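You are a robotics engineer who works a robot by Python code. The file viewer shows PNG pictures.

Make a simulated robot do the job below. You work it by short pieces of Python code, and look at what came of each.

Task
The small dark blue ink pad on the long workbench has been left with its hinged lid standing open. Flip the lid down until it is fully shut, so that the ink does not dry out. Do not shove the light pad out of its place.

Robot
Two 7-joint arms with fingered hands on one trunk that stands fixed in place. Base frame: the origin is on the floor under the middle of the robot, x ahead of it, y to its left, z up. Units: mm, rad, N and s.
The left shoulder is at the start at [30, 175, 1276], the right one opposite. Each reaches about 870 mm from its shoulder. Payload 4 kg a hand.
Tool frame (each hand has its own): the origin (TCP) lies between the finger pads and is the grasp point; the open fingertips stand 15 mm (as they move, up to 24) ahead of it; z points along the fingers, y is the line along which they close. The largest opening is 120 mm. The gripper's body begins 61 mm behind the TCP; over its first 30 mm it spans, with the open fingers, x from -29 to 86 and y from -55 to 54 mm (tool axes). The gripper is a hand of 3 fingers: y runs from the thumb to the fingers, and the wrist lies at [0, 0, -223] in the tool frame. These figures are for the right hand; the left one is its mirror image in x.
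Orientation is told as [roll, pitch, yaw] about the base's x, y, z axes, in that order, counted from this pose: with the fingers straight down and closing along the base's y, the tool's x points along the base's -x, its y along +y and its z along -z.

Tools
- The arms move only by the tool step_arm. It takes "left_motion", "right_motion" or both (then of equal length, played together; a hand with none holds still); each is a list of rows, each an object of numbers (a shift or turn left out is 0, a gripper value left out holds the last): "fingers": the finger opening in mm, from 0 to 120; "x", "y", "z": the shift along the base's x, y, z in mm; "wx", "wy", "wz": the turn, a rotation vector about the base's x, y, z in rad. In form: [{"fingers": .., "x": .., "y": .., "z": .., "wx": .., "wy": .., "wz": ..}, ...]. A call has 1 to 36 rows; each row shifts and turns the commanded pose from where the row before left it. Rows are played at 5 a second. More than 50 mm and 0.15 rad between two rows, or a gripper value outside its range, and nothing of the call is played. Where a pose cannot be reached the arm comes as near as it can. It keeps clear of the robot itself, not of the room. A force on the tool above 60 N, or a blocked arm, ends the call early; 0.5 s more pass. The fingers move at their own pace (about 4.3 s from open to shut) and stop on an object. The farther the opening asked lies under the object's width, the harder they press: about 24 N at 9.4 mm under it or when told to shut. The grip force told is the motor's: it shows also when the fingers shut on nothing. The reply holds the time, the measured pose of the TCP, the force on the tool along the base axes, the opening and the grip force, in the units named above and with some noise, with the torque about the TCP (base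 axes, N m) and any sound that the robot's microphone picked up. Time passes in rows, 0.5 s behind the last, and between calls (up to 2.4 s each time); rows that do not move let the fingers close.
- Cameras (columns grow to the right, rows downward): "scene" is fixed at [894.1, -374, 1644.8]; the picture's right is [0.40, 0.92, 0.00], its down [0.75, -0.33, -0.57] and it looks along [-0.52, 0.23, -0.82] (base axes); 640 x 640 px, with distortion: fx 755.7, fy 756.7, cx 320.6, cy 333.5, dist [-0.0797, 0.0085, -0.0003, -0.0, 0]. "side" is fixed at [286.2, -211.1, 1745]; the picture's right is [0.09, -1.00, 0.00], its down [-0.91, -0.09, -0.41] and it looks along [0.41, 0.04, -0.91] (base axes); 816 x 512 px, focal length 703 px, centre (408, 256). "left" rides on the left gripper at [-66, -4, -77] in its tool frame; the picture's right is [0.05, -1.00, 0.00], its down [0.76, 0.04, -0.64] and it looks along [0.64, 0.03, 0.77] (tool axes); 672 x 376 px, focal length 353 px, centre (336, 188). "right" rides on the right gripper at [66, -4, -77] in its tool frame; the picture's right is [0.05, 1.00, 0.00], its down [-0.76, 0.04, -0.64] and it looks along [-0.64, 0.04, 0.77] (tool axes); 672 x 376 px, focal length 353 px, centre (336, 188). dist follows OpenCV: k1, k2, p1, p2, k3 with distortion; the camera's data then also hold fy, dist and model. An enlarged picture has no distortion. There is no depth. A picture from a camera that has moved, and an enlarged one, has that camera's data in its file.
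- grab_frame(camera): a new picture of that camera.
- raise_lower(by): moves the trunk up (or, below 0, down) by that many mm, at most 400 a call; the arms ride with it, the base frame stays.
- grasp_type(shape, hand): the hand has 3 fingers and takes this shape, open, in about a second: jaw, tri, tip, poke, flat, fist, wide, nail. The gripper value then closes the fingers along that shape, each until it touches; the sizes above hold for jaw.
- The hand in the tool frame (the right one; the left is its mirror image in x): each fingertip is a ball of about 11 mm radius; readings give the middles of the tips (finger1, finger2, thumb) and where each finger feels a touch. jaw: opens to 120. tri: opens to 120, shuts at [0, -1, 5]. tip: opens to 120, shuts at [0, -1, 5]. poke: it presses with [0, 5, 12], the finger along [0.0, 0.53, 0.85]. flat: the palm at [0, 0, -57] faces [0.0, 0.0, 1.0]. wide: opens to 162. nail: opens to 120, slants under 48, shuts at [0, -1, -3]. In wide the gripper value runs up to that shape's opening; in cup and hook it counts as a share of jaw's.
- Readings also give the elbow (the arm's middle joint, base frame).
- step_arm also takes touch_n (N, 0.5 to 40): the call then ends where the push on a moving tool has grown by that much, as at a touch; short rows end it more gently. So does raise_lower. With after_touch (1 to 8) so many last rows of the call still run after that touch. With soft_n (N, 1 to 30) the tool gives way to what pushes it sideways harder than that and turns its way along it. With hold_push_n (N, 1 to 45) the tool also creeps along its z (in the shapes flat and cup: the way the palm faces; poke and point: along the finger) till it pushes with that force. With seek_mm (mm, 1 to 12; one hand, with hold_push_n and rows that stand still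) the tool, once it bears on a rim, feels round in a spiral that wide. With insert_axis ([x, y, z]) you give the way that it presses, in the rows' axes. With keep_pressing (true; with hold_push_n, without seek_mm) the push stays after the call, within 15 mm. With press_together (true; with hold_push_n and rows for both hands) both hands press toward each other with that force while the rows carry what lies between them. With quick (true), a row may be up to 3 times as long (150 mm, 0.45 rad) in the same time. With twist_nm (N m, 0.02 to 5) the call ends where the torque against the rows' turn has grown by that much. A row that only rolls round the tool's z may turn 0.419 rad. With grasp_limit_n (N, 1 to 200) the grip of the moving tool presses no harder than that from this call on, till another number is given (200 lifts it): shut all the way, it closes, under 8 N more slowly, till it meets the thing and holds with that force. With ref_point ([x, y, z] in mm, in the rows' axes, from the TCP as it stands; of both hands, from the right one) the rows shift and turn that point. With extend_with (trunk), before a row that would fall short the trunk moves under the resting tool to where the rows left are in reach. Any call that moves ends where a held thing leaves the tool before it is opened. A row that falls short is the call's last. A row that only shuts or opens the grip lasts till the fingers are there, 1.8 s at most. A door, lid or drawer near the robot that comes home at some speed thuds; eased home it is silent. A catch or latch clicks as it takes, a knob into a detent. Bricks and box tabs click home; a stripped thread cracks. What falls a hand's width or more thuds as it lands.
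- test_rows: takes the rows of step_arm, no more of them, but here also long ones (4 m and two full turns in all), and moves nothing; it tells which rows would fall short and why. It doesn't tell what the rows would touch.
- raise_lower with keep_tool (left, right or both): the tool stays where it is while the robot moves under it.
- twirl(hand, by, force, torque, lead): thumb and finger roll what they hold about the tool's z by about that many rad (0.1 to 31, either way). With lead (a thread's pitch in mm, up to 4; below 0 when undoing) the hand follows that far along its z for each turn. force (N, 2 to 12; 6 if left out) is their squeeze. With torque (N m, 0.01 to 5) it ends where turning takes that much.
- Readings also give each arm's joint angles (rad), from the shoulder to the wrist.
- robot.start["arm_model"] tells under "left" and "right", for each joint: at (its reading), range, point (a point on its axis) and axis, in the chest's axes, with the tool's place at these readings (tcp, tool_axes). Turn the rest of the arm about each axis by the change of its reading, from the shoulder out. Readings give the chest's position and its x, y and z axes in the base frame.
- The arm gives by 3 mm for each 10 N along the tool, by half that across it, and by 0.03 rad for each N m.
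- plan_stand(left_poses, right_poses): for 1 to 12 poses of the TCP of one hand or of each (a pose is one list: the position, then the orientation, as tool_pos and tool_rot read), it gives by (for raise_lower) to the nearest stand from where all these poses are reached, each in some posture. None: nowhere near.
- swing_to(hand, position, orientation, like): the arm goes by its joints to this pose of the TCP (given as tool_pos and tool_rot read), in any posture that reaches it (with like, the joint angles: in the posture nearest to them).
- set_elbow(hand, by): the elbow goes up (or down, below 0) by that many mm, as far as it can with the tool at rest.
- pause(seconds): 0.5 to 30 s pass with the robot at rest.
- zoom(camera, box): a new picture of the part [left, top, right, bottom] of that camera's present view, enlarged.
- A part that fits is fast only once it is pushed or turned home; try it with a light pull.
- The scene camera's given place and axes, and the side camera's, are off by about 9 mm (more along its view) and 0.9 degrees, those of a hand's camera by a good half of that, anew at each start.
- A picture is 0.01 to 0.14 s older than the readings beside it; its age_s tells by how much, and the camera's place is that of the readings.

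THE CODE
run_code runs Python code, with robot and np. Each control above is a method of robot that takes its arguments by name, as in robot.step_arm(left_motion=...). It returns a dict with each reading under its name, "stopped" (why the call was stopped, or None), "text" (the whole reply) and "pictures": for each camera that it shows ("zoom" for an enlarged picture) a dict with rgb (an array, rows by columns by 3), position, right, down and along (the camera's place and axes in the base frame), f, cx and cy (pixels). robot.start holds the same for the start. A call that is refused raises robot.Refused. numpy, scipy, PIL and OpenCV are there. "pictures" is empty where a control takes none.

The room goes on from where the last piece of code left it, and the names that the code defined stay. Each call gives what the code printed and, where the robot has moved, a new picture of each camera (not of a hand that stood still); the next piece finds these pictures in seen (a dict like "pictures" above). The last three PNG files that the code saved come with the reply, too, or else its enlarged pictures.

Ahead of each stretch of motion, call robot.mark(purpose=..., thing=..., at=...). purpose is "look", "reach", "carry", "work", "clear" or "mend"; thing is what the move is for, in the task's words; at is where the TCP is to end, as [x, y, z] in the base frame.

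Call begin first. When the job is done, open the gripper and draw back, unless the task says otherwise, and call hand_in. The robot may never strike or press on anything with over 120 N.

Request:
begin()

```text
The code runs in /workdir/runs/start0.
t: 0.0
left_tool_pos: [510.5, 16.0, 1209.5]
left_tool_rot: [0.001, 0.001, 0.0]
left_ft_force: [0.1, 0.1, 0.3]
left_ft_torque: [0.01, -0.01, 0.01]
left_width: 119.8
left_gripper_force: 0.0
left_shape: jaw
left_fingertips: [[-14.9, 70.8, 5.6], [15.6, 71.1, 5.1], [-0.1, -71.7, 2.6]]
left_joint angles: [-0.452, 0.707, -0.082, 1.442, -0.297, 1.147, 2.101]
left_elbow: [248.8, 156.3, 1523.8]
right_tool_pos: [481.2, -390.7, 1205.3]
right_tool_rot: [-0.001, 0.0, 0.002]
right_ft_force: [0.4, -1.1, -0.3]
right_ft_torque: [-0.03, 0.01, 0.01]
right_width: 120.0
right_gripper_force: 0.0
right_shape: jaw
right_fingertips: [[14.8, 70.4, 5.3], [-15.4, 70.1, 5.0], [-0.3, -72.7, 2.4]]
right_joint angles: [0.426, 0.44, 0.145, 1.478, -0.435, 1.157, -1.707]
right_elbow: [192.8, -335.4, 1522.9]
trunk travel left (down, up): [-338.0, 202.0]
chest position: [0.3, -0.9, 1275.6]
chest axes: [[1.0, 0.0002, -0.0004], [-0.0002, 1.0, 0.0], [0.0004, 0.0, 1.0]]
at 0 s; pictures: scene, right, left, side
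```

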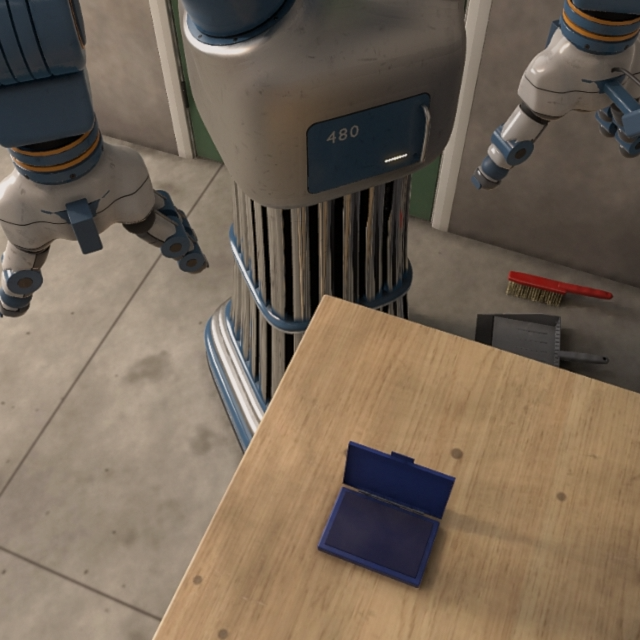

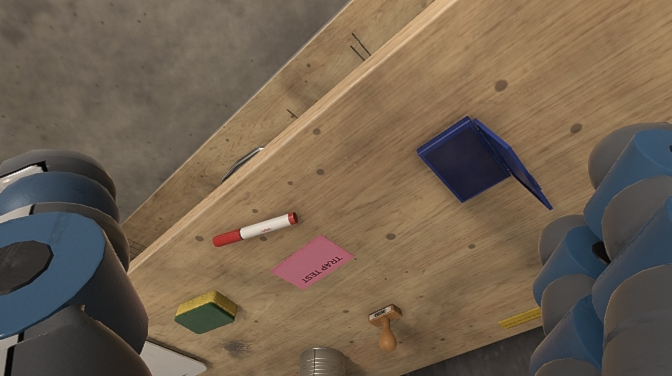

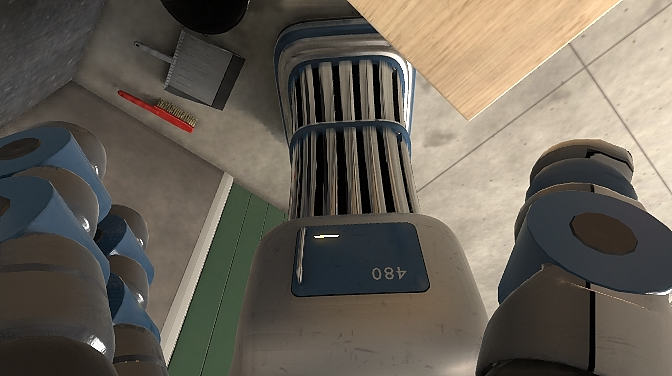

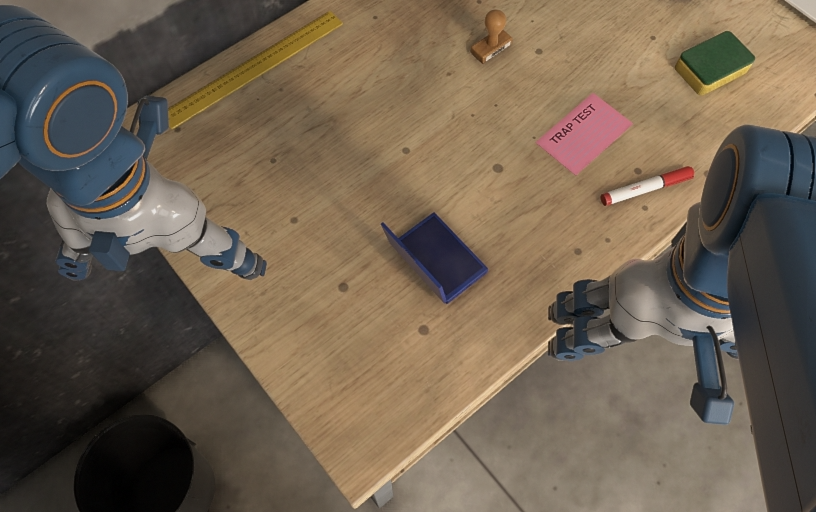

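```python
from PIL import Image
print(robot.start.keys())
P=robot.start['pictures']
for k,v in P.items():
    print(k,{a:b for a,b in v.items() if a!='rgb'})
Z={}
for cam,box in [('scene',[300,420,480,600]),('side',[365,190,505,320]),('right',[400,95,570,230])]:
    r=robot.zoom(camera=cam,box=box)
    z=r['pictures']['zoom'];Z[cam]=z
    print(cam,z['rgb'].shape,{a:b for a,b in z.items() if a!='rgb'})
    Image.fromarray(z['rgb']).save(f'z_{cam}.png')
```

```text
dict_keys(['stopped', 'text', 't', 'left_tool_pos', 'left_tool_rot', 'left_ft_force', 'left_ft_torque', 'left_width', 'left_gripper_force', 'left_shape', 'left_fingertips', 'left_joint angles', 'left_elbow', 'right_tool_pos', 'right_tool_rot', 'right_ft_force', 'right_ft_torque', 'right_width', 'right_gripper_force', 'right_shape', 'right_fingertips', 'right_joint angles', 'right_elbow', 'trunk travel left (down, up)', 'chest position', 'chest axes', 'pictures', 'arm_model'])
scene {'position': array([ 894.1, -374. , 1644.8]), 'right': array([0.4   , 0.9165, 0.    ]), 'down': array([ 0.7524, -0.3284, -0.5709]), 'along': array([-0.5233,  0.2284, -0.821 ]), 'f': 755.7, 'cx': 320.6, 'cy': 333.5, 'fy': 756.7, 'dist': array([-0.0797,  0.0085, -0.0003, -0.    ,  0.    ]), 'model': 'radial', 'age_s': 0.017}
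right {'position': array([ 415. , -393.6, 1281.7]), 'right': array([-0.0529,  0.9986, -0.001 ]), 'down': array([0.764 , 0.0411, 0.644 ]), 'along': array([ 0.6431,  0.0333, -0.7651]), 'f': 353.2, 'cx': 336.0, 'cy': 188.0, 'age_s': 0.038}
left {'position': array([ 577.2,   12.5, 1286.7]), 'right': array([-5.380e-02, -9.986e-01,  5.000e-04]), 'down': array([-0.7646,  0.0415,  0.6433]), 'along': array([-0.6424,  0.0342, -0.7657]), 'f': 353.2, 'cx': 336.0, 'cy': 188.0, 'age_s': 0.033}
side {'position': array([ 286.2, -211.1, 1745. ]), 'right': array([ 0.0937, -0.9956,  0.    ]), 'down': array([-0.906 , -0.0853, -0.4145]), 'along': array([ 0.4127,  0.0388, -0.9101]), 'f': 703.4, 'cx': 408.0, 'cy': 256.0, 'age_s': 0.047}
scene (640, 640, 3) {'position': array([ 894.1, -374. , 1644.8]), 'right': array([0.4   , 0.9165, 0.    ]), 'down': array([ 0.7524, -0.3284, -0.5709]), 'along': array([-0.5233,  0.2284, -0.821 ]), 'f': 2637.1, 'cx': 74.2, 'cy': -301.9, 'age_s': 0.017}
side (512, 816, 3) {'position': array([ 286.2, -211.1, 1745. ]), 'right': array([ 0.0937, -0.9956,  0.    ]), 'down': array([-0.906 , -0.0853, -0.4145]), 'along': array([ 0.4127,  0.0388, -0.9101]), 'f': 2770.1, 'cx': 301.7, 'cy': 259.9, 'age_s': 0.047}
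right (376, 672, 3) {'position': array([ 415. , -393.6, 1281.7]), 'right': array([-0.0529,  0.9986, -0.001 ]), 'down': array([0.764 , 0.0411, 0.644 ]), 'along': array([ 0.6431,  0.0333, -0.7651]), 'f': 983.6, 'cx': -79.0, 'cy': 259.0, 'age_s': 0.038}
at 0 s; pictures: z_scene.png, z_side.png, z_right.png
```

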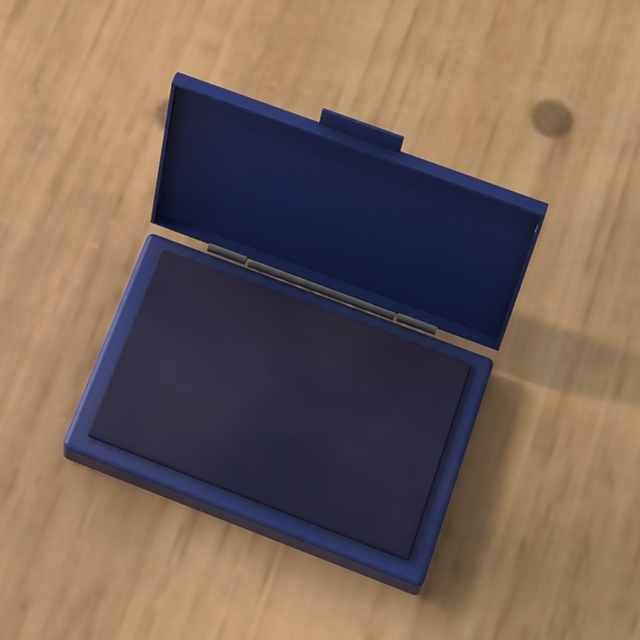

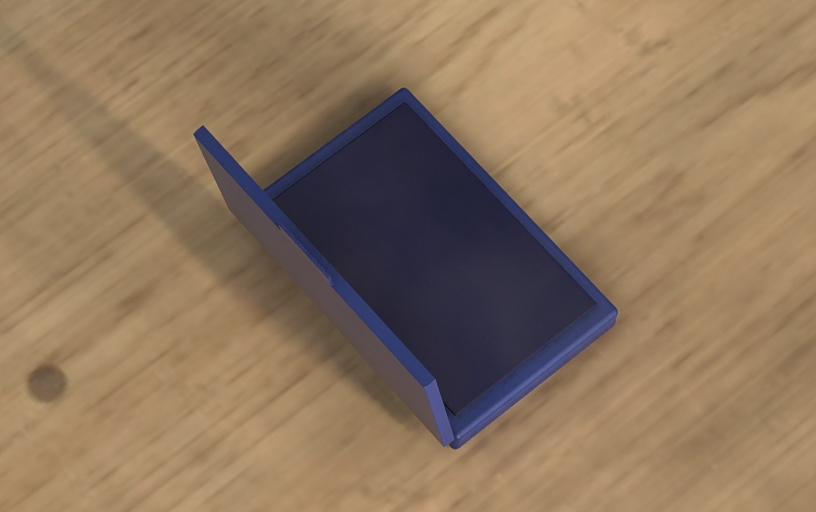

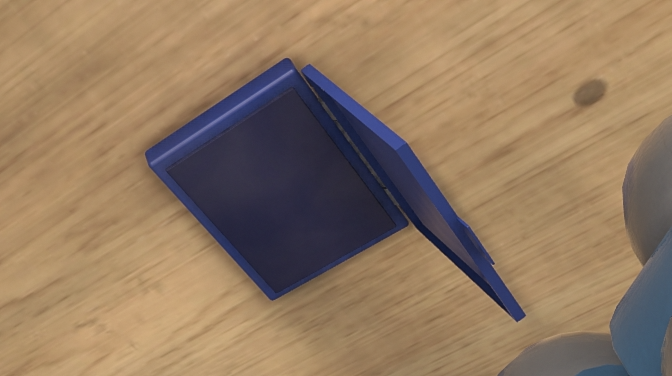

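```python
def ray(c,u,v):
    d=np.array(c['along'])+np.array(c['right'])*(u-c['cx'])/c['f']+np.array(c['down'])*(v-c['cy'])/c.get('fy',c['f'])
    return np.array(c['position'],float),d/np.linalg.norm(d)
def proj(c,p):
    q=np.array(p)-c['position'];z=q@c['along']
    return np.array([c['cx']+c['f']*(q@c['right'])/z,c['cy']+c.get('fy',c['f'])*(q@c['down'])/z])
def tri(obs,C=None):
    C=C or Z
    A=np.zeros((3,3));b=np.zeros(3);R=[]
    for k,(u,v) in obs.items():
        o,d=ray(C[k],u,v);M=np.eye(3)-np.outer(d,d);A+=M;b+=M@o;R.append((o,M))
    p=np.linalg.solve(A,b)
    return p,[round(float(np.linalg.norm(M@(p-o))),1) for o,M in R]
pts={
'feltFR':dict(scene=(409,559),side=(406,102),right=(274,292)),
'feltFL':dict(scene=(89,436),side=(597,303),right=(167,170)),
'feltBL':dict(scene=(163,251),side=(455,413),right=(294,88)),
'feltBR':dict(scene=(472,365),right=(397,226)),
'baseFR':dict(scene=(421,586),side=(405,89),right=(273,299)),
'baseFL':dict(scene=(65,446),side=(617,313),right=(151,165)),
'lidLo':dict(scene=(177,72),side=(425,387),right=(406,143)),
'lidLi':dict(scene=(173,84),side=(435,379),right=(396,150)),
'lidRo':dict(scene=(548,205),side=(194,134),right=(525,315)),
'lidRi':dict(scene=(544,218),side=(203,126),right=(517,322)),
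'lidLlow':dict(scene=(151,222),side=(454,438),right=(302,70)),
'knot':dict(scene=(552,118),side=(47,383),right=(590,93)),
}
T={}
for k,o in pts.items():
    T[k],e=tri(o);print(k,T[k].round(1),e)
    for a,b in [('scene','side'),('scene','right'),('side','right')]:
        if a in o and b in o:
            p,e=tri({a:o[a],b:o[b]});print('    ',a,b,p.round(1),e)
print(robot.start['arm_model'])
```

```text
feltFR [ 728.3 -203.5  917.8] [2.2, 5.2, 3.5]
     scene side [ 727.9 -203.   909.7] [2.4, 2.4]
     scene right [ 730.8 -202.9  920.2] [0.3, 0.3]
     side right [ 719.2 -206.8  929.9] [2.8, 2.8]
feltFL [ 661.1 -270.6  914.8] [2.7, 5.3, 3.1]
     scene side [ 660.1 -270.7  908.4] [3.2, 3.2]
     scene right [ 663.6 -269.3  916.5] [0.5, 0.5]
     side right [ 652.1 -273.4  929.6] [2.5, 2.5]
feltBL [ 618.1 -226.7  913.4] [2.3, 4.9, 3.3]
     scene side [ 617.3 -227.4  907.2] [2.7, 2.7]
     scene right [ 620.3 -225.2  914.3] [1.0, 1.0]
     side right [ 610.4 -230.1  928. ] [2.1, 2.1]
feltBR [ 688.1 -158.5  918.6] [2.2, 2.2]
     scene right [ 688.1 -158.5  918.6] [2.2, 2.2]
baseFR [ 735.1 -202.5  915.2] [2.5, 5.7, 4.1]
     scene side [ 735.  -202.4  905.7] [2.3, 2.3]
     scene right [ 737.7 -201.7  917.6] [1.2, 1.2]
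     side right [ 723.9 -206.1  929.9] [2.7, 2.7]
baseFL [ 660.1 -277.5  912. ] [2.8, 5.8, 3.6]
     scene side [ 658.8 -277.7  904.6] [3.3, 3.3]
     scene right [ 662.8 -276.3  914.2] [0.5, 0.5]
     side right [ 650.2 -280.3  928.4] [2.9, 2.9]
lidLo [ 597.6 -215.1  985.5] [3.1, 5.6, 4.4]
     scene side [ 597.  -216.1  978.1] [3.0, 3.0]
     scene right [ 600.2 -213.   986.2] [2.1, 2.1]
     side right [ 589.  -219.3 1000.3] [2.0, 2.0]
lidLi [ 600.5 -217.8  985.6] [3.1, 5.8, 4.5]
     scene side [ 599.8 -218.7  978. ] [3.1, 3.1]
     scene right [ 603.2 -215.6  986.3] [2.2, 2.2]
     side right [ 591.5 -222.  1001. ] [2.0, 2.0]
lidRo [ 673.8 -139.5  988.4] [3.9, 5.3, 5.3]
     scene side [ 674.1 -139.5  978.5] [1.7, 1.7]
     scene right [ 676.5 -138.4  990.2] [3.6, 3.6]
     side right [ 664.  -144.  1001.4] [2.1, 2.1]
lidRi [ 676.7 -142.2  989.2] [4.2, 5.5, 5.7]
     scene side [ 677.  -142.2  978.5] [1.5, 1.5]
     scene right [ 679.5 -141.3  991.3] [3.9, 3.9]
     side right [ 666.4 -146.6 1002.7] [2.3, 2.3]
lidLlow [ 608.9 -226.7  914.8] [2.4, 5.1, 3.3]
     scene side [ 608.1 -227.4  908.9] [3.0, 3.0]
     scene right [ 611.1 -224.9  915.5] [1.0, 1.0]
     side right [ 601.1 -230.3  929.9] [2.0, 2.0]
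knot [620.7 -93.4 901.6] [3.6, 4.6, 5.0]
     scene side [620.8 -93.4 892.7] [1.6, 1.6]
     scene right [622.8 -92.  902.7] [3.6, 3.6]
     side right [613.1 -98.4 915.7] [1.9, 1.9]
{'left': {'at': [-0.45256, 0.70756, -0.08203, 1.44129, -0.29688, 1.14686, 2.1012], 'range': [[-2.25147, 2.25147], [-1.46608, 2.05949], [-2.56563, 2.56563], [0.03491, 2.56563], [-2.86234, 2.86234], [-2.00713, 2.00713], [-3.00197, 3.00197]], 'point': [[29.5, 120.2, -150.1], [29.5, 175.0, 0.2], [87.8, 174.4, 81.2], [249.7, 156.2, 251.6], [344.5, 112.8, 242.6], [508.9, 16.5, 156.8], [508.9, 16.5, 86.8]], 'axis': [[-0.0004, 0.3429, 0.9394], [0.4375, 0.8448, -0.3082], [-0.5841, 0.0064, -0.8116], [0.3799, 0.8858, -0.2665], [-0.7867, 0.461, 0.4107], [0.5057, 0.8627, 0.0002], [-0.0008, 0.0002, 1.0]], 'slides': [False, False, False, False, False, False, False], 'tcp': [509.1, 16.5, -65.8], 'tool_axes': [[-1.0, -0.0002, -0.0008], [-0.0002, 1.0, -0.0002], [0.0008, -0.0002, -1.0]]}, 'right': {'at': [0.42656, 0.43912, 0.14556, 1.47777, -0.43459, 1.15768, -1.70641], 'range': [[-2.25147, 2.25147], [-1.46608, 2.05949], [-2.56563, 2.56563], [0.03491, 2.56563], [-2.86234, 2.86234], [-2.00713, 2.00713], [-3.00197, 3.00197]], 'point': [[29.5, -120.1, -150.1], [29.5, -175.0, 0.2], [68.1, -222.4, 79.1], [189.7, -336.1, 246.0], [289.8, -365.1, 236.5], [479.4, -390.9, 152.7], [479.5, -390.9, 82.7]], 'axis': [[0.0004, 0.3429, -0.9394], [0.4137, 0.8552, 0.3123], [0.3867, -0.4756, 0.7901], [0.2897, 0.876, 0.3855], [0.9077, -0.1237, -0.4011], [0.135, 0.9908, -0.0001], [0.0005, -0.0002, -1.0]], 'slides': [False, False, False, False, False, False, False], 'tcp': [479.5, -390.9, -69.9], 'tool_axes': [[-1.0, -0.0002, -0.0005], [-0.0002, 1.0, -0.0002], [0.0005, -0.0002, -1.0]]}}
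at 0 s; pictures: none, as the robot has not moved
```

```python
import cv2
for k in ['scene','side','right']:
    im=P[k]['rgb']
    Image.fromarray(cv2.resize(im,None,fx=2,fy=2,interpolation=cv2.INTER_CUBIC)).save(f'big_{k}.png')
```

```text
at 0 s; pictures: big_scene.png, big_side.png, big_right.png
```

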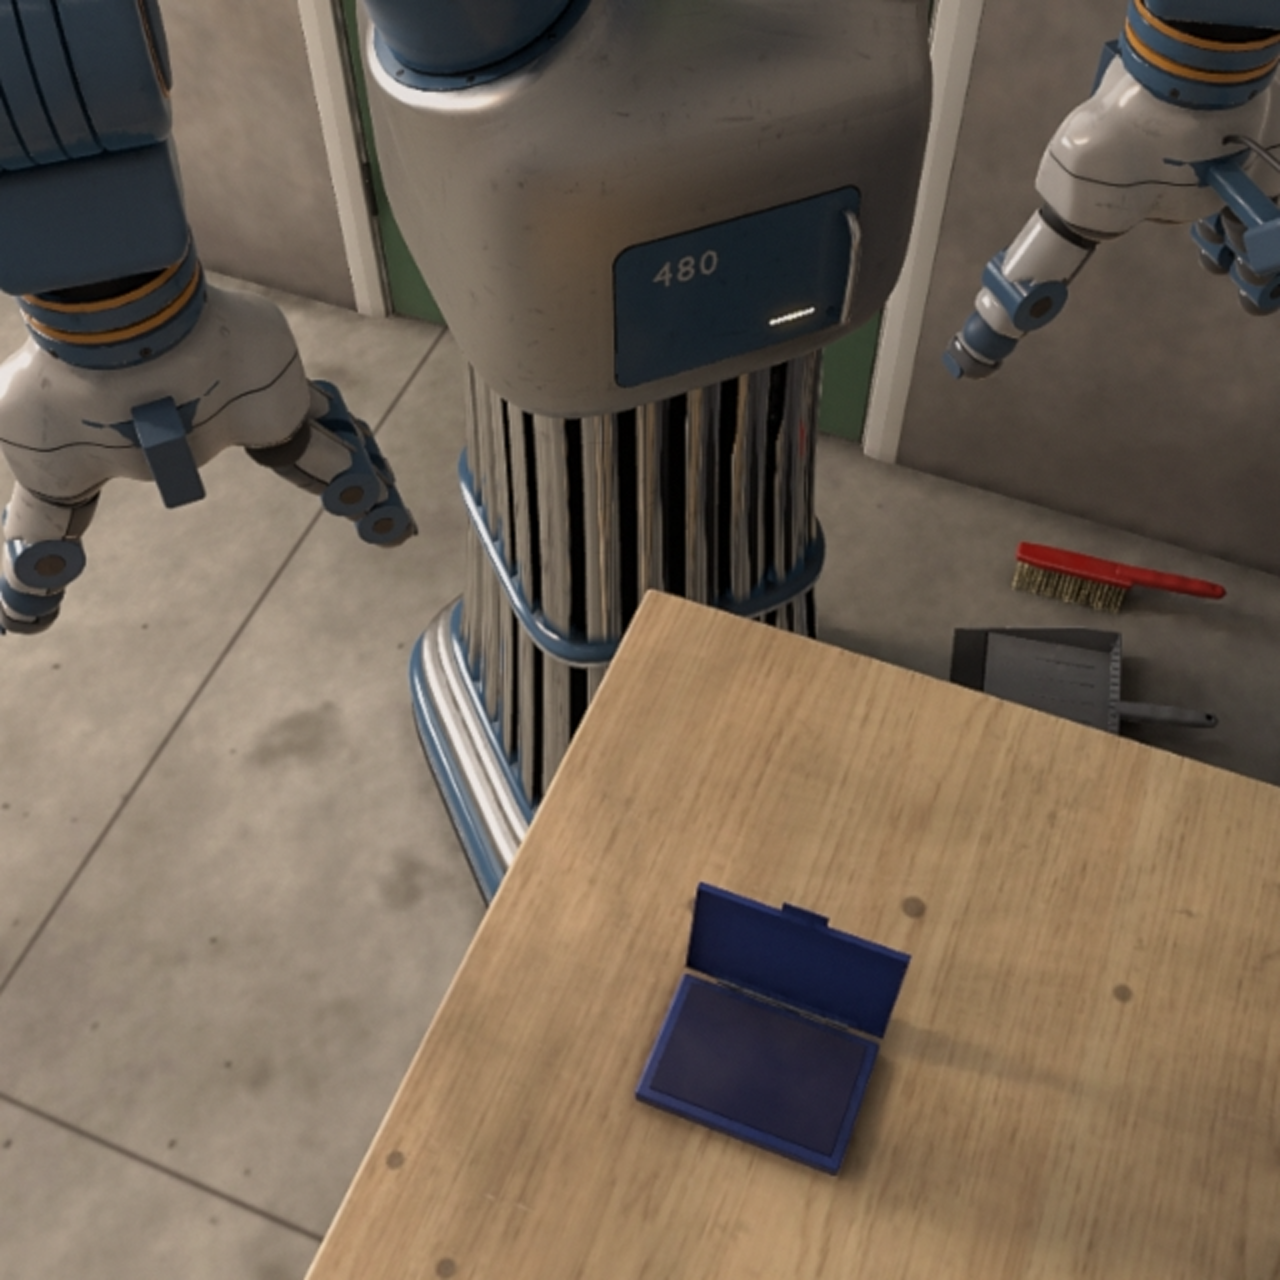

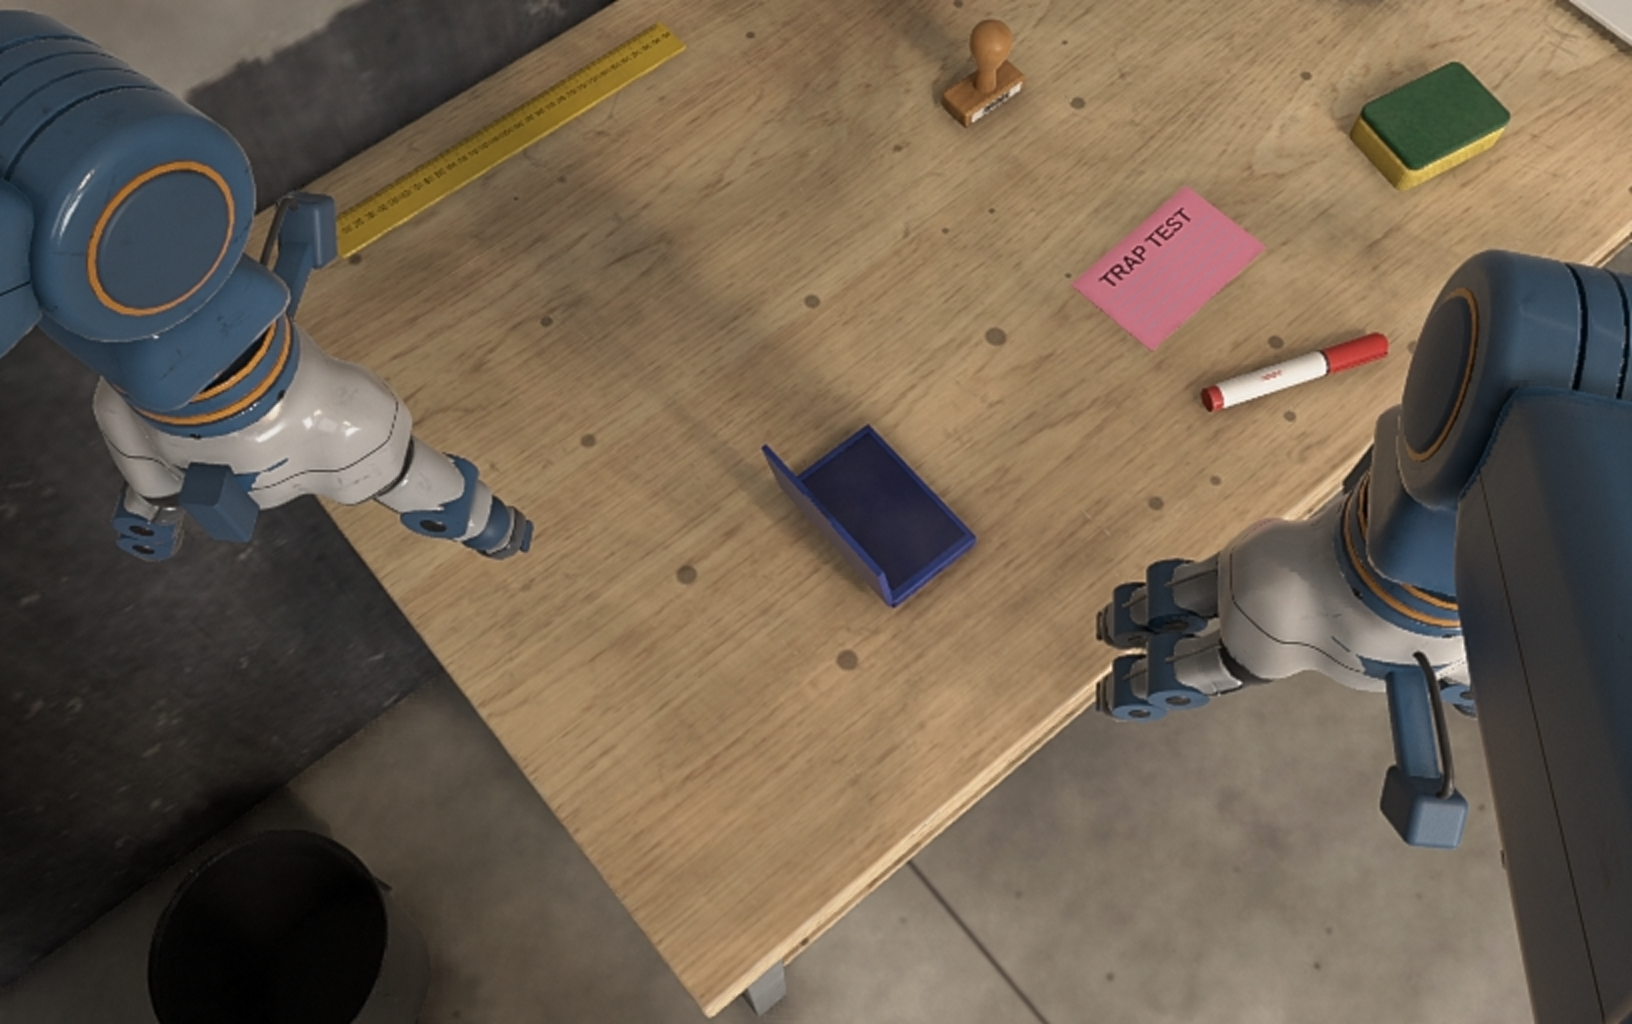

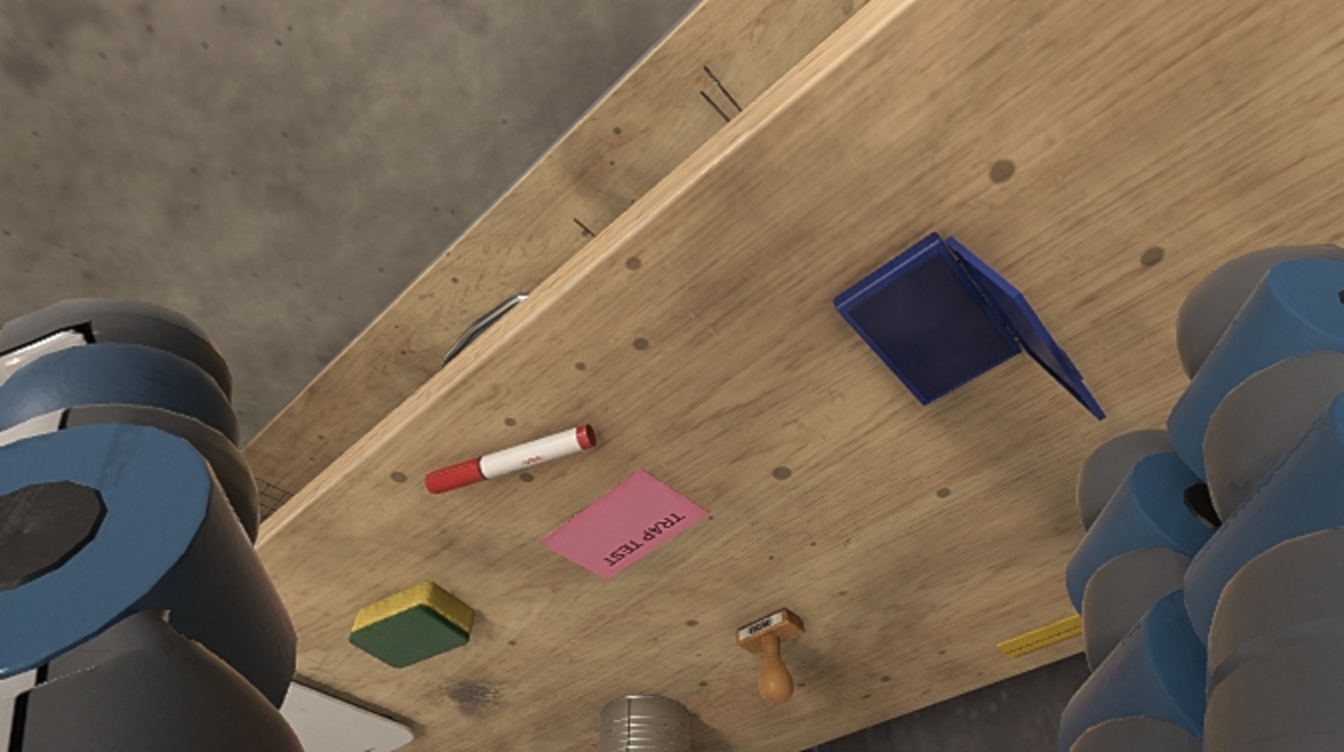

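```python
from scipy.optimize import least_squares
from scipy.spatial.transform import Rotation as Rot
R0=np.diag([-1.,1,-1])
def toolR(rot): return Rot.from_euler('xyz',rot).as_matrix()@R0
def norm_xy(c,u,v):
    if 'dist' in c:
        K=np.array([[c['f'],0,c['cx']],[0,c['fy'],c['cy']],[0,0,1]])
        return cv2.undistortPoints(np.array([[[u,v]]],float),K,np.array(c['dist']))[0,0]
    return np.array([(u-c['cx'])/c['f'],(v-c['cy'])/c['f']])
tab={'A':dict(scene=(913,907),side=(686,574),right=(1152,257)),'B':dict(side=(847,660),right=(1002,171)),'C':dict(scene=(1123,993),side=(588,440)),
'D':dict(scene=(395,1160),right=(633,263)),'E':dict(scene=(446,1268),side=(1156,503),right=(641,344)),'F':dict(side=(996,337),right=(781,473)),
'G':dict(side=(812,301),right=(943,493)),'H':dict(side=(1077,103),right=(692,623)),'I':dict(side=(1290,416),right=(510,422)),'J':dict(side=(1215,481),right=(580,366)),
'n1':dict(side=(1152,349),right=(642,470)),'n2':dict(side=(1073,286),right=(708,513)),'n3':dict(side=(1187,187),right=(606,578)),'n4':dict(side=(1266,247),right=(543,542)),
'corner':dict(scene=(649,590),side=(707,1010),left=(940,242))}
S=robot.start
def tipw(r,h,i): return np.array(r[h+'_tool_pos'])+toolR(r[h+'_tool_rot'])@np.array(r[h+'_fingertips'][i])
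known=[(tipw(S,'left',2),dict(scene=(978,358),side=(503,535))),(tipw(S,'right',1),dict(scene=(390,524),side=(1120,625))),(tipw(S,'right',0),dict(side=(1120,697))),(tipw(S,'right',2),dict(scene=(27,608)))]
obs=[]
names=[k for k in pts if k!='knot']+list(tab)
for k in names:
    if k in tab:
        for c,(u,v) in tab[k].items(): obs.append((k,c,norm_xy(P[c],u/2,v/2),(1.5 if k=='corner' else .6)/P[c]['f']))
    else:
        for c,(u,v) in pts[k].items(): obs.append((k,c,norm_xy(Z[c],u,v),1.8/Z[c]['f']))
cams=['scene','side','right','left']
X0=[T[k] if k in T else tri({c:(u/2,v/2) for c,(u,v) in tab[k].items()},P)[0] for k in names]
def camRT(c,d):
    M=np.array([P[c]['right'],P[c]['down'],P[c]['along']]).T
    return M@Rot.from_rotvec(d[3:]).as_matrix(),P[c]['position']+M@d[:3]
def res(x):
    D=x[:24].reshape(4,6);zt=x[24];X=dict(zip(names,x[25:].reshape(-1,3)))
    CT={c:camRT(c,D[i]) for i,c in enumerate(cams)};r=[]
    for k,c,xy,s in obs:
        q=CT[c][0].T@(X[k]-CT[c][1]);r+=list((q[:2]/q[2]-xy)/s)
    for p,o in known:
        for c,(u,v) in o.items():
            q=CT[c][0].T@(p-CT[c][1]);r+=list((q[:2]/q[2]-norm_xy(P[c],u/2,v/2))*P[c]['f']/2.5)
    for i,c in enumerate(cams):
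        s=1 if i<2 else .55
        r+=list(D[i]/(s*np.array([5,5,8,.009,.009,.009])))
    r+=[(X[k][2]-zt)/.5 for k in tab]
    return np.array(r)
sol=least_squares(res,np.r_[np.zeros(24),900,np.ravel(X0)],x_scale='jac',loss='soft_l1')
D=sol.x[:24].reshape(4,6);X=dict(zip(names,sol.x[25:].reshape(-1,3)))
np.set_printoptions(suppress=True,precision=3,linewidth=150)
print(D,sol.x[24],np.abs(sol.fun).max(),sol.cost)
cov=np.linalg.inv(sol.jac.T@sol.jac);print(np.sqrt(np.diag(cov))[24:28])
for k in names: print(k,X[k].round(1))
```

```text
[[ -5.814  -4.111 -23.233   0.005  -0.003  -0.004]
 [ -0.593  -1.582  -5.762   0.002   0.002  -0.003]
 [ -2.585  -2.811  10.105   0.005   0.003   0.002]
 [  1.52   -0.42   -1.607   0.001   0.002   0.   ]] 903.8158813628377 2.904105717847728 17.966146255111084
[3.484 2.184 1.782 3.545]
feltFR [ 727.8 -206.2  916.8]
feltFL [ 659.4 -274.7  916.9]
feltBL [ 616.  -231.3  917.3]
feltBR [ 684.5 -162.5  916.8]
baseFR [ 734.9 -205.4  913.3]
baseFL [ 658.3 -281.8  913.9]
lidLo [ 595.2 -219.9  988.9]
lidLi [ 598.1 -222.5  988.9]
lidRo [ 672.7 -142.3  988. ]
lidRi [ 675.7 -145.   988.5]
lidLlow [ 606.7 -231.3  919.2]
A [619.2 -97.1 903.8]
B [ 571.2 -205.8  903.8]
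C [710.  -17.3 903.8]
D [ 639.3 -406.6  903.8]
E [ 699.8 -400.4  903.9]
F [ 818.7 -289.6  903.8]
G [ 835.7 -158.1  903.7]
H [1033.4 -342.4  903.8]
I [ 775.  -492.4  903.8]
J [ 720.4 -440.4  903.8]
n1 [ 819.7 -397.6  903.9]
n2 [ 867.1 -342.2  903.9]
n3 [ 962.4 -424.8  903.8]
n4 [ 913.8 -480.   903.8]
corner [ 355.1 -143.3  903.8]
at 0 s; pictures: none, as the robot has not moved
```

```python
f=np.array([1,-1,0])/2**.5; a=np.array([1,1,0])/2**.5; up=np.array([0,0,1.])
H=np.array([647.0,-194.0,917.5])
def rows_from(p0,Ra,ps,Rs):
    rows=[];p=np.array(p0,float);R=Ra
    for q,Q in zip(ps,Rs):
        d=q-p;w=Rot.from_matrix(Q@R.T).as_rotvec()
        rows.append(dict(x=float(d[0]),y=float(d[1]),z=float(d[2]),wx=float(w[0]),wy=float(w[1]),wz=float(w[2])));p=q;R=Q
    return rows
def ball(th,s=58,off=15.5):
    t=np.radians(th);u=np.cos(t)*f+np.sin(t)*up;n=-np.sin(t)*f+np.cos(t)*up
    return H+s*u+off*n
p0=np.array(S['right_tool_pos']);Ra=toolR(S['right_tool_rot'])
for yaw,tilt,roll in [(-90,18,0),(-110,18,0),(-120,18,8),(-135,18,10)]:
    Rg=Rot.from_euler('x',roll,degrees=True).as_matrix()@Rot.from_euler('y',-tilt,degrees=True).as_matrix()@Rot.from_euler('z',yaw,degrees=True).as_matrix()@R0
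    d=Rg@np.array([0,.53,.85])
    ps=[ball(115)+[0,0,50],ball(115),ball(80),ball(40),ball(0)]
    r=robot.test_rows(right_motion=rows_from(p0,Ra,ps,[Rg]*5))
    print(yaw,tilt,roll,d,d@f,d@a,r['text'])
print(ps)
```

```text
-90 18 0 [ 0.767  0.    -0.645] 0.5421560217316462 0.5421560217316465 every row is in reach
right fingertips at the last pose, as now bent (base frame): [[755.0, -220.0, 950.0], [755.0, -250.0, 950.0], [619.0, -235.0, 908.0]]
-110 18 0 [ 0.736 -0.181 -0.654] 0.6488387358606542 0.3924832874538005 every row is in reach
right fingertips at the last pose, as now bent (base frame): [[756.0, -245.0, 951.0], [746.0, -273.0, 947.0], [623.0, -210.0, 909.0]]
-120 18 8 [ 0.699 -0.17  -0.697] 0.6143674718958353 0.3744409919757642 every row is in reach
right fingertips at the last pose, as now bent (base frame): [[753.0, -259.0, 946.0], [739.0, -284.0, 938.0], [628.0, -196.0, 916.0]]
-135 18 10 [ 0.619 -0.249 -0.747] 0.6136943848883261 0.2618291895296033 every row is in reach
right fingertips at the last pose, as now bent (base frame): [[745.0, -276.0, 940.0], [725.0, -296.0, 930.0], [639.0, -182.0, 924.0]]
[array([ 619.734, -166.734, 1013.515]), array([ 619.734, -166.734,  963.515]), array([ 643.328, -190.328,  977.31 ]), array([ 671.372, -218.372,  966.655]), array([ 688.012, -235.012,  933.   ])]
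at 0 s; pictures: scene, side
```

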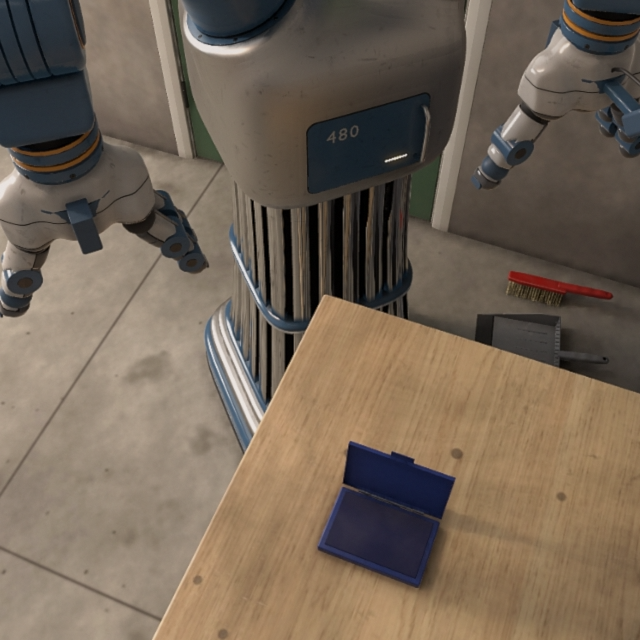

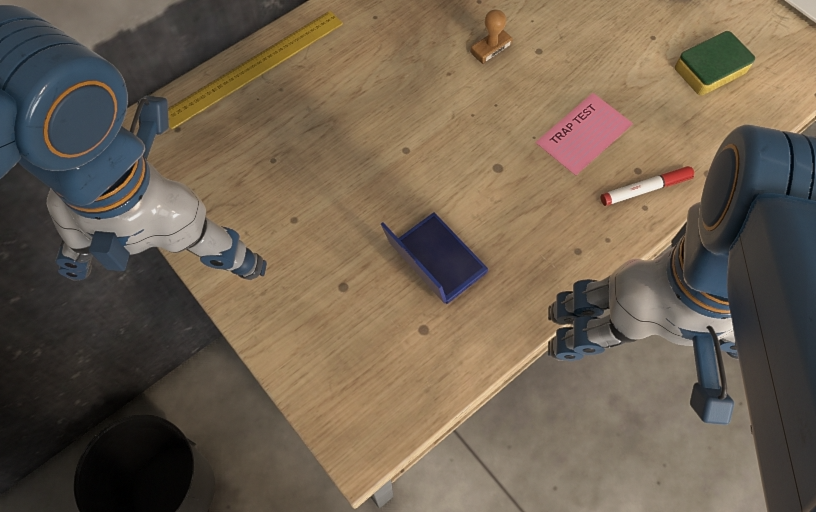

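```python
robot.mark(purpose='reach',thing="ink pad's lid",at=[620,-167,965])
r=robot.grasp_type(shape='poke',hand='right');print(r['text'])
```

```text
t: 1.6
left_tool_pos: [510.4, 16.0, 1209.5]
left_tool_rot: [0.001, 0.001, 0.0]
left_ft_force: [0.6, 0.5, 0.5]
left_ft_torque: [-0.02, 0.03, -0.01]
left_width: 119.8
left_gripper_force: 0.0
left_shape: jaw
left_fingertips: [[-14.9, 70.8, 5.6], [15.6, 71.1, 5.1], [-0.1, -71.7, 2.6]]
left_joint angles: [-0.452, 0.707, -0.082, 1.442, -0.297, 1.147, 2.101]
left_elbow: [248.8, 156.3, 1523.8]
right_tool_pos: [481.2, -390.7, 1205.3]
right_tool_rot: [-0.001, 0.0, 0.002]
right_ft_force: [0.3, -0.1, -0.4]
right_ft_torque: [0.01, 0.0, -0.03]
right_width: 0.0
right_gripper_force: 0.0
right_shape: poke
right_fingertips: [[14.7, 26.4, -16.3], [-14.7, 25.3, -16.5], [0.1, 0.5, 1.6]]
right_joint angles: [0.426, 0.44, 0.145, 1.478, -0.435, 1.157, -1.707]
right_elbow: [192.8, -335.4, 1522.9]
trunk travel left (down, up): [-338.0, 202.0]
chest position: [0.3, -1.0, 1275.6]
chest axes: [[1.0, 0.0002, -0.0004], [-0.0002, 1.0, 0.0], [0.0004, 0.0, 1.0]]
at 2 s; pictures: scene, right, side
```

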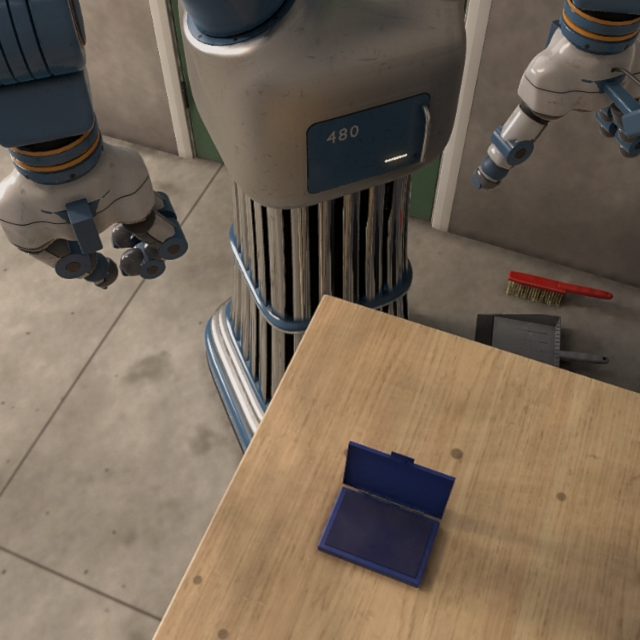

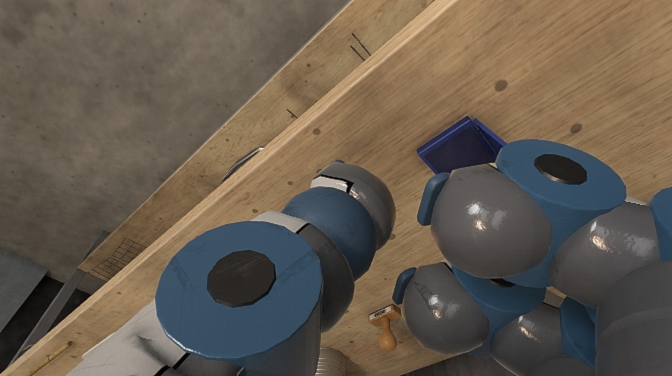

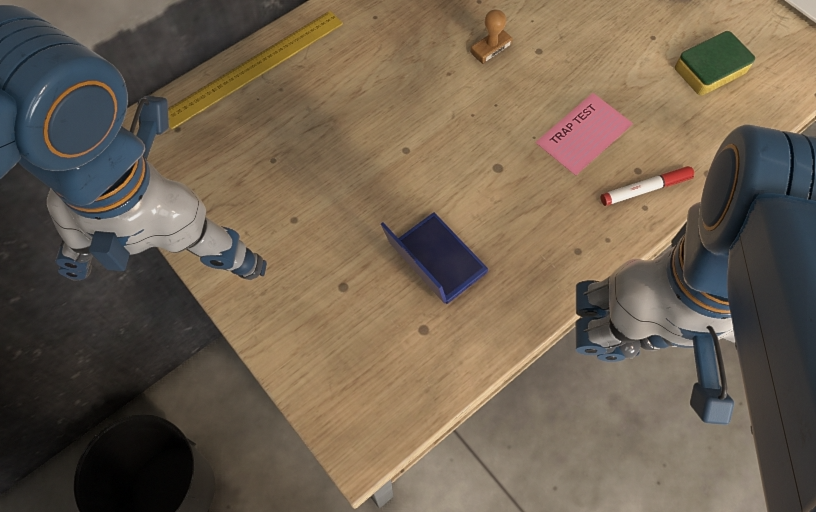

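```python
from scipy.spatial.transform import Slerp
tipT=np.array([0.1,0.5,1.6])
parts={'mid':([[0,-5.5,-10],[0,-12,-20]],12.5),'ip':([[-6,-22,-33],[6,-22,-33]],16),'f':([[15,26,-16.4],[-15,26,-16.4]],11),
'dip':([[20,40,-15],[-20,40,-15],[0,40,-15]],14),'pip':([[21,57,-35],[-21,57,-35]],16),
'palm':([[x,y,-78] for x in(-16,16) for y in(-38,0,38)],20),'cam':([[72,-14,-82],[72,6,-82]],20)}
def lid_dist(p,th):
    t=np.radians(th);u=np.cos(t)*f+np.sin(t)*up;n=-np.sin(t)*f+np.cos(t)*up
    q=np.array([(p-H)@u,(p-H)@a,(p-H)@n])
    def box(lo,hi): return np.linalg.norm(np.maximum(0,np.maximum(np.array(lo)-q,q-np.array(hi))))
    return min(box([0,-55,0],[74,55,4.5]),box([74,-12,0],[80,12,3]))
def clear(p,R,th):
    o={k:round(min(lid_dist(p+R@np.array(c),th) for c in cs)-rad,1) for k,(cs,rad) in parts.items()}
    o['tip']=round(lid_dist(p+R@tipT,th)-11,1)
    o['table']=round(min((p+R@np.array(c))[2]-rad-904 for cs,rad in parts.values() for c in cs),1)
    w=p-223*R[:,2];o['reach']=round(np.linalg.norm(w-[30,-175,1276]));o['Lthumb']=round(np.linalg.norm(w-[510,-56,1207]))
    return {k:float(v) for k,v in o.items()}
def ori(z,yaw):
    z=np.array(z,float);z/=np.linalg.norm(z);ax=np.cross(-up,z);ang=np.arccos(-z[2])
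    return Rot.from_rotvec(ax/np.linalg.norm(ax)*ang).as_matrix()@Rot.from_euler('z',yaw,degrees=True).as_matrix()@R0
for zs,ys,ze,ye in [((.75,-.25,-.61),-18,(.40,.05,-.91),-22),((.74,-.30,-.60),-15,(.36,.05,-.93),-20)]:
    Rs,Re=ori(zs,ys),ori(ze,ye);sl=Slerp([0,1],Rot.from_matrix([Rs,Re]))
    print('rot',np.degrees(Rot.from_matrix(Rs@Ra.T).magnitude()),np.degrees(Rot.from_matrix(Re@Rs.T).magnitude()))
    for th in [100,85,70,55,40,25,10,0]:
        R=sl(np.clip((100-th)/90,0,1)).as_matrix();print(th,clear(ball(th,60)-R@tipT,R,th))
```

```text
rot 55.1734191852023 33.155027071514205
100 {'mid': 2.6, 'ip': 6.0, 'f': 14.5, 'dip': 14.9, 'pip': 37.6, 'palm': 40.1, 'cam': 82.6, 'tip': 0.0, 'table': 44.0, 'reach': 464.0, 'Lthumb': 126.0}
85 {'mid': 3.9, 'ip': 9.0, 'f': 17.3, 'dip': 17.8, 'pip': 40.4, 'palm': 43.2, 'cam': 82.8, 'tip': -0.0, 'table': 58.3, 'reach': 476.0, 'Lthumb': 117.0}
70 {'mid': 5.0, 'ip': 12.0, 'f': 20.0, 'dip': 20.5, 'pip': 43.2, 'palm': 46.5, 'cam': 80.8, 'tip': 0.0, 'table': 62.7, 'reach': 493.0, 'Lthumb': 123.0}
55 {'mid': 6.0, 'ip': 14.9, 'f': 22.5, 'dip': 23.0, 'pip': 45.7, 'palm': 49.2, 'cam': 76.7, 'tip': 0.0, 'table': 62.7, 'reach': 513.0, 'Lthumb': 140.0}
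40 {'mid': 6.8, 'ip': 17.8, 'f': 24.6, 'dip': 25.2, 'pip': 47.9, 'palm': 51.7, 'cam': 70.4, 'tip': 0.0, 'table': 58.8, 'reach': 537.0, 'Lthumb': 164.0}
25 {'mid': 7.4, 'ip': 19.9, 'f': 24.8, 'dip': 24.9, 'pip': 47.3, 'palm': 53.3, 'cam': 62.3, 'tip': 0.0, 'table': 49.7, 'reach': 561.0, 'Lthumb': 190.0}
10 {'mid': 7.9, 'ip': 20.5, 'f': 20.8, 'dip': 19.3, 'pip': 40.5, 'palm': 53.4, 'cam': 52.8, 'tip': -0.0, 'table': 36.1, 'reach': 585.0, 'Lthumb': 217.0}
0 {'mid': 8.0, 'ip': 20.1, 'f': 16.2, 'dip': 12.9, 'pip': 32.2, 'palm': 51.3, 'cam': 42.3, 'tip': 0.0, 'table': 26.0, 'reach': 590.0, 'Lthumb': 223.0}
rot 55.02397998913299 37.07127305215963
100 {'mid': 2.8, 'ip': 7.9, 'f': 15.1, 'dip': 15.2, 'pip': 37.4, 'palm': 42.7, 'cam': 81.9, 'tip': 0.0, 'table': 42.5, 'reach': 468.0, 'Lthumb': 121.0}
85 {'mid': 4.1, 'ip': 10.7, 'f': 17.7, 'dip': 17.8, 'pip': 40.1, 'palm': 45.4, 'cam': 82.3, 'tip': -0.0, 'table': 55.2, 'reach': 479.0, 'Lthumb': 109.0}
70 {'mid': 5.2, 'ip': 13.4, 'f': 20.1, 'dip': 20.2, 'pip': 42.6, 'palm': 48.0, 'cam': 80.8, 'tip': 0.0, 'table': 60.0, 'reach': 496.0, 'Lthumb': 115.0}
55 {'mid': 6.2, 'ip': 16.2, 'f': 22.3, 'dip': 22.5, 'pip': 44.9, 'palm': 50.6, 'cam': 77.3, 'tip': 0.0, 'table': 60.7, 'reach': 518.0, 'Lthumb': 134.0}
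40 {'mid': 7.0, 'ip': 18.8, 'f': 24.1, 'dip': 24.3, 'pip': 46.9, 'palm': 53.0, 'cam': 71.9, 'tip': 0.0, 'table': 57.4, 'reach': 542.0, 'Lthumb': 160.0}
25 {'mid': 7.7, 'ip': 20.8, 'f': 24.6, 'dip': 24.4, 'pip': 46.7, 'palm': 54.9, 'cam': 64.7, 'tip': 0.0, 'table': 50.1, 'reach': 568.0, 'Lthumb': 190.0}
10 {'mid': 8.1, 'ip': 21.6, 'f': 21.0, 'dip': 19.2, 'pip': 40.3, 'palm': 55.4, 'cam': 56.1, 'tip': -0.0, 'table': 36.5, 'reach': 593.0, 'Lthumb': 219.0}
0 {'mid': 8.3, 'ip': 21.5, 'f': 16.3, 'dip': 12.8, 'pip': 32.0, 'palm': 53.9, 'cam': 45.5, 'tip': 0.0, 'table': 26.3, 'reach': 598.0, 'Lthumb': 225.0}
at 2 s; pictures: none, as the robot has not moved
```

```python
Rs,Re=ori((.76,-.19,-.62),-17),ori((.38,.04,-.92),-20);sl=Slerp([0,1],Rot.from_matrix([Rs,Re]))
def Rth(th): return sl(np.clip((100-th)/90,0,1)).as_matrix()
for th in [100,85,70,55,40,25,10,0]:
    R=Rth(th);print(th,clear(ball(th,60)-R@tipT,R,th))
pre=ball(100,62,15.5+25)-Rs@tipT
p0=np.array(r['right_tool_pos']);Ra=toolR(r['right_tool_rot'])
c1=p0+[30,110,-70];c2=pre+[-55,5,35]
N=14;tt=np.arange(1,N+1)/N;ss=tt*tt*(3-2*tt)*.6+.4*tt
ps=[(1-s)**3*p0+3*s*(1-s)**2*c1+3*s*s*(1-s)*c2+s**3*pre for s in ss]
sa=Slerp([0,1],Rot.from_matrix([Ra,Rs]));RR=[sa(min(s,1)).as_matrix() for s in ss]
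app=rows_from(p0,Ra,ps,RR)
for p,R,w in zip(ps,RR,app): print(p.round(),round(np.linalg.norm([w['x'],w['y'],w['z']])),round(np.linalg.norm([w['wx'],w['wy'],w['wz']]),3),clear(p,R,100))
ths=np.linspace(100,0,11)
arc=rows_from(pre,Rs,[ball(t,60)-Rth(t)@tipT for t in ths],[Rth(t) for t in ths])
print(robot.test_rows(right_motion=app+arc)['text'])
```

```text
100 {'mid': 2.0, 'ip': 3.8, 'f': 14.9, 'dip': 16.0, 'pip': 39.1, 'palm': 36.7, 'cam': 80.4, 'tip': 0.0, 'table': 44.9, 'reach': 460.0, 'Lthumb': 132.0}
85 {'mid': 3.3, 'ip': 7.2, 'f': 17.7, 'dip': 18.8, 'pip': 41.8, 'palm': 40.5, 'cam': 80.8, 'tip': -0.0, 'table': 59.2, 'reach': 473.0, 'Lthumb': 125.0}
70 {'mid': 4.5, 'ip': 10.6, 'f': 20.4, 'dip': 21.3, 'pip': 44.3, 'palm': 44.2, 'cam': 79.3, 'tip': 0.0, 'table': 63.9, 'reach': 492.0, 'Lthumb': 130.0}
55 {'mid': 5.7, 'ip': 14.1, 'f': 22.8, 'dip': 23.6, 'pip': 46.5, 'palm': 47.5, 'cam': 75.7, 'tip': 0.0, 'table': 63.4, 'reach': 514.0, 'Lthumb': 146.0}
40 {'mid': 6.7, 'ip': 17.4, 'f': 24.8, 'dip': 25.5, 'pip': 48.3, 'palm': 50.9, 'cam': 70.3, 'tip': 0.0, 'table': 59.0, 'reach': 539.0, 'Lthumb': 167.0}
25 {'mid': 7.5, 'ip': 20.1, 'f': 24.8, 'dip': 24.8, 'pip': 47.3, 'palm': 53.6, 'cam': 63.0, 'tip': 0.0, 'table': 49.9, 'reach': 564.0, 'Lthumb': 192.0}
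10 {'mid': 8.1, 'ip': 21.3, 'f': 20.5, 'dip': 18.6, 'pip': 39.6, 'palm': 54.9, 'cam': 54.2, 'tip': -0.0, 'table': 36.4, 'reach': 589.0, 'Lthumb': 216.0}
0 {'mid': 8.2, 'ip': 21.1, 'f': 15.8, 'dip': 12.1, 'pip': 31.1, 'palm': 53.1, 'cam': 43.7, 'tip': 0.0, 'table': 26.2, 'reach': 594.0, 'Lthumb': 222.0}
[ 485. -378. 1197.] 15 0.035 {'mid': 280.4, 'ip': 301.5, 'f': 265.6, 'dip': 253.4, 'pip': 261.6, 'palm': 304.0, 'cam': 353.5, 'tip': 270.0, 'table': 290.7, 'reach': 512.0, 'Lthumb': 387.0}
[ 490. -361. 1185.] 22 0.05 {'mid': 260.0, 'ip': 281.6, 'f': 246.5, 'dip': 234.9, 'pip': 244.3, 'palm': 286.9, 'cam': 333.3, 'tip': 249.3, 'table': 278.5, 'reach': 496.0, 'Lthumb': 365.0}
[ 496. -338. 1169.] 28 0.063 {'mid': 233.9, 'ip': 256.1, 'f': 222.3, 'dip': 211.5, 'pip': 222.4, 'palm': 265.1, 'cam': 307.5, 'tip': 223.1, 'table': 262.2, 'reach': 477.0, 'Lthumb': 336.0}
[ 504. -313. 1149.] 33 0.073 {'mid': 203.4, 'ip': 226.0, 'f': 194.2, 'dip': 184.6, 'pip': 197.5, 'palm': 239.8, 'cam': 277.4, 'tip': 192.3, 'table': 240.7, 'reach': 457.0, 'Lthumb': 302.0}
[ 514. -285. 1126.] 37 0.08 {'mid': 170.1, 'ip': 193.0, 'f': 164.2, 'dip': 156.2, 'pip': 171.4, 'palm': 212.7, 'cam': 245.2, 'tip': 158.9, 'table': 216.0, 'reach': 438.0, 'Lthumb': 264.0}
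[ 525. -258. 1101.] 39 0.085 {'mid': 136.1, 'ip': 159.0, 'f': 134.4, 'dip': 128.6, 'pip': 146.7, 'palm': 185.7, 'cam': 213.2, 'tip': 124.8, 'table': 189.3, 'reach': 422.0, 'Lthumb': 225.0}
[ 536. -231. 1076.] 38 0.087 {'mid': 103.8, 'ip': 126.1, 'f': 108.0, 'dip': 105.3, 'pip': 126.5, 'palm': 161.4, 'cam': 184.2, 'tip': 92.8, 'table': 162.1, 'reach': 412.0, 'Lthumb': 187.0}
[ 548. -208. 1051.] 36 0.087 {'mid': 76.3, 'ip': 96.7, 'f': 88.3, 'dip': 88.1, 'pip': 108.1, 'palm': 136.3, 'cam': 160.4, 'tip': 66.4, 'table': 135.8, 'reach': 408.0, 'Lthumb': 155.0}
[ 561. -189. 1029.] 32 0.085 {'mid': 56.6, 'ip': 72.8, 'f': 73.5, 'dip': 71.9, 'pip': 94.5, 'palm': 114.5, 'cam': 140.6, 'tip': 49.4, 'table': 111.9, 'reach': 410.0, 'Lthumb': 132.0}
[ 573. -175. 1010.] 27 0.08 {'mid': 45.8, 'ip': 55.7, 'f': 61.3, 'dip': 62.3, 'pip': 85.2, 'palm': 94.2, 'cam': 127.1, 'tip': 40.8, 'table': 91.4, 'reach': 416.0, 'Lthumb': 120.0}
[ 585. -165.  995.] 21 0.073 {'mid': 39.1, 'ip': 44.9, 'f': 54.0, 'dip': 55.1, 'pip': 77.8, 'palm': 78.8, 'cam': 118.4, 'tip': 35.6, 'table': 75.0, 'reach': 424.0, 'Lthumb': 118.0}
[ 595. -160.  984.] 16 0.063 {'mid': 34.2, 'ip': 37.3, 'f': 48.1, 'dip': 49.8, 'pip': 72.6, 'palm': 67.3, 'cam': 112.6, 'tip': 32.1, 'table': 62.9, 'reach': 433.0, 'Lthumb': 122.0}
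[ 604. -158.  977.] 11 0.05 {'mid': 30.3, 'ip': 31.3, 'f': 43.1, 'dip': 44.1, 'pip': 66.3, 'palm': 58.8, 'cam': 108.4, 'tip': 28.6, 'table': 50.5, 'reach': 441.0, 'Lthumb': 128.0}
[ 610. -158.  973.] 7 0.035 {'mid': 27.0, 'ip': 26.9, 'f': 38.8, 'dip': 39.4, 'pip': 61.3, 'palm': 53.1, 'cam': 105.3, 'tip': 25.0, 'table': 42.5, 'reach': 446.0, 'Lthumb': 133.0}
every row is in reach
right fingertips at the last pose, as now bent (base frame): [[676.0, -208.0, 950.0], [703.0, -219.0, 959.0], [688.0, -237.0, 934.0]]
at 2 s; pictures: scene, side
```

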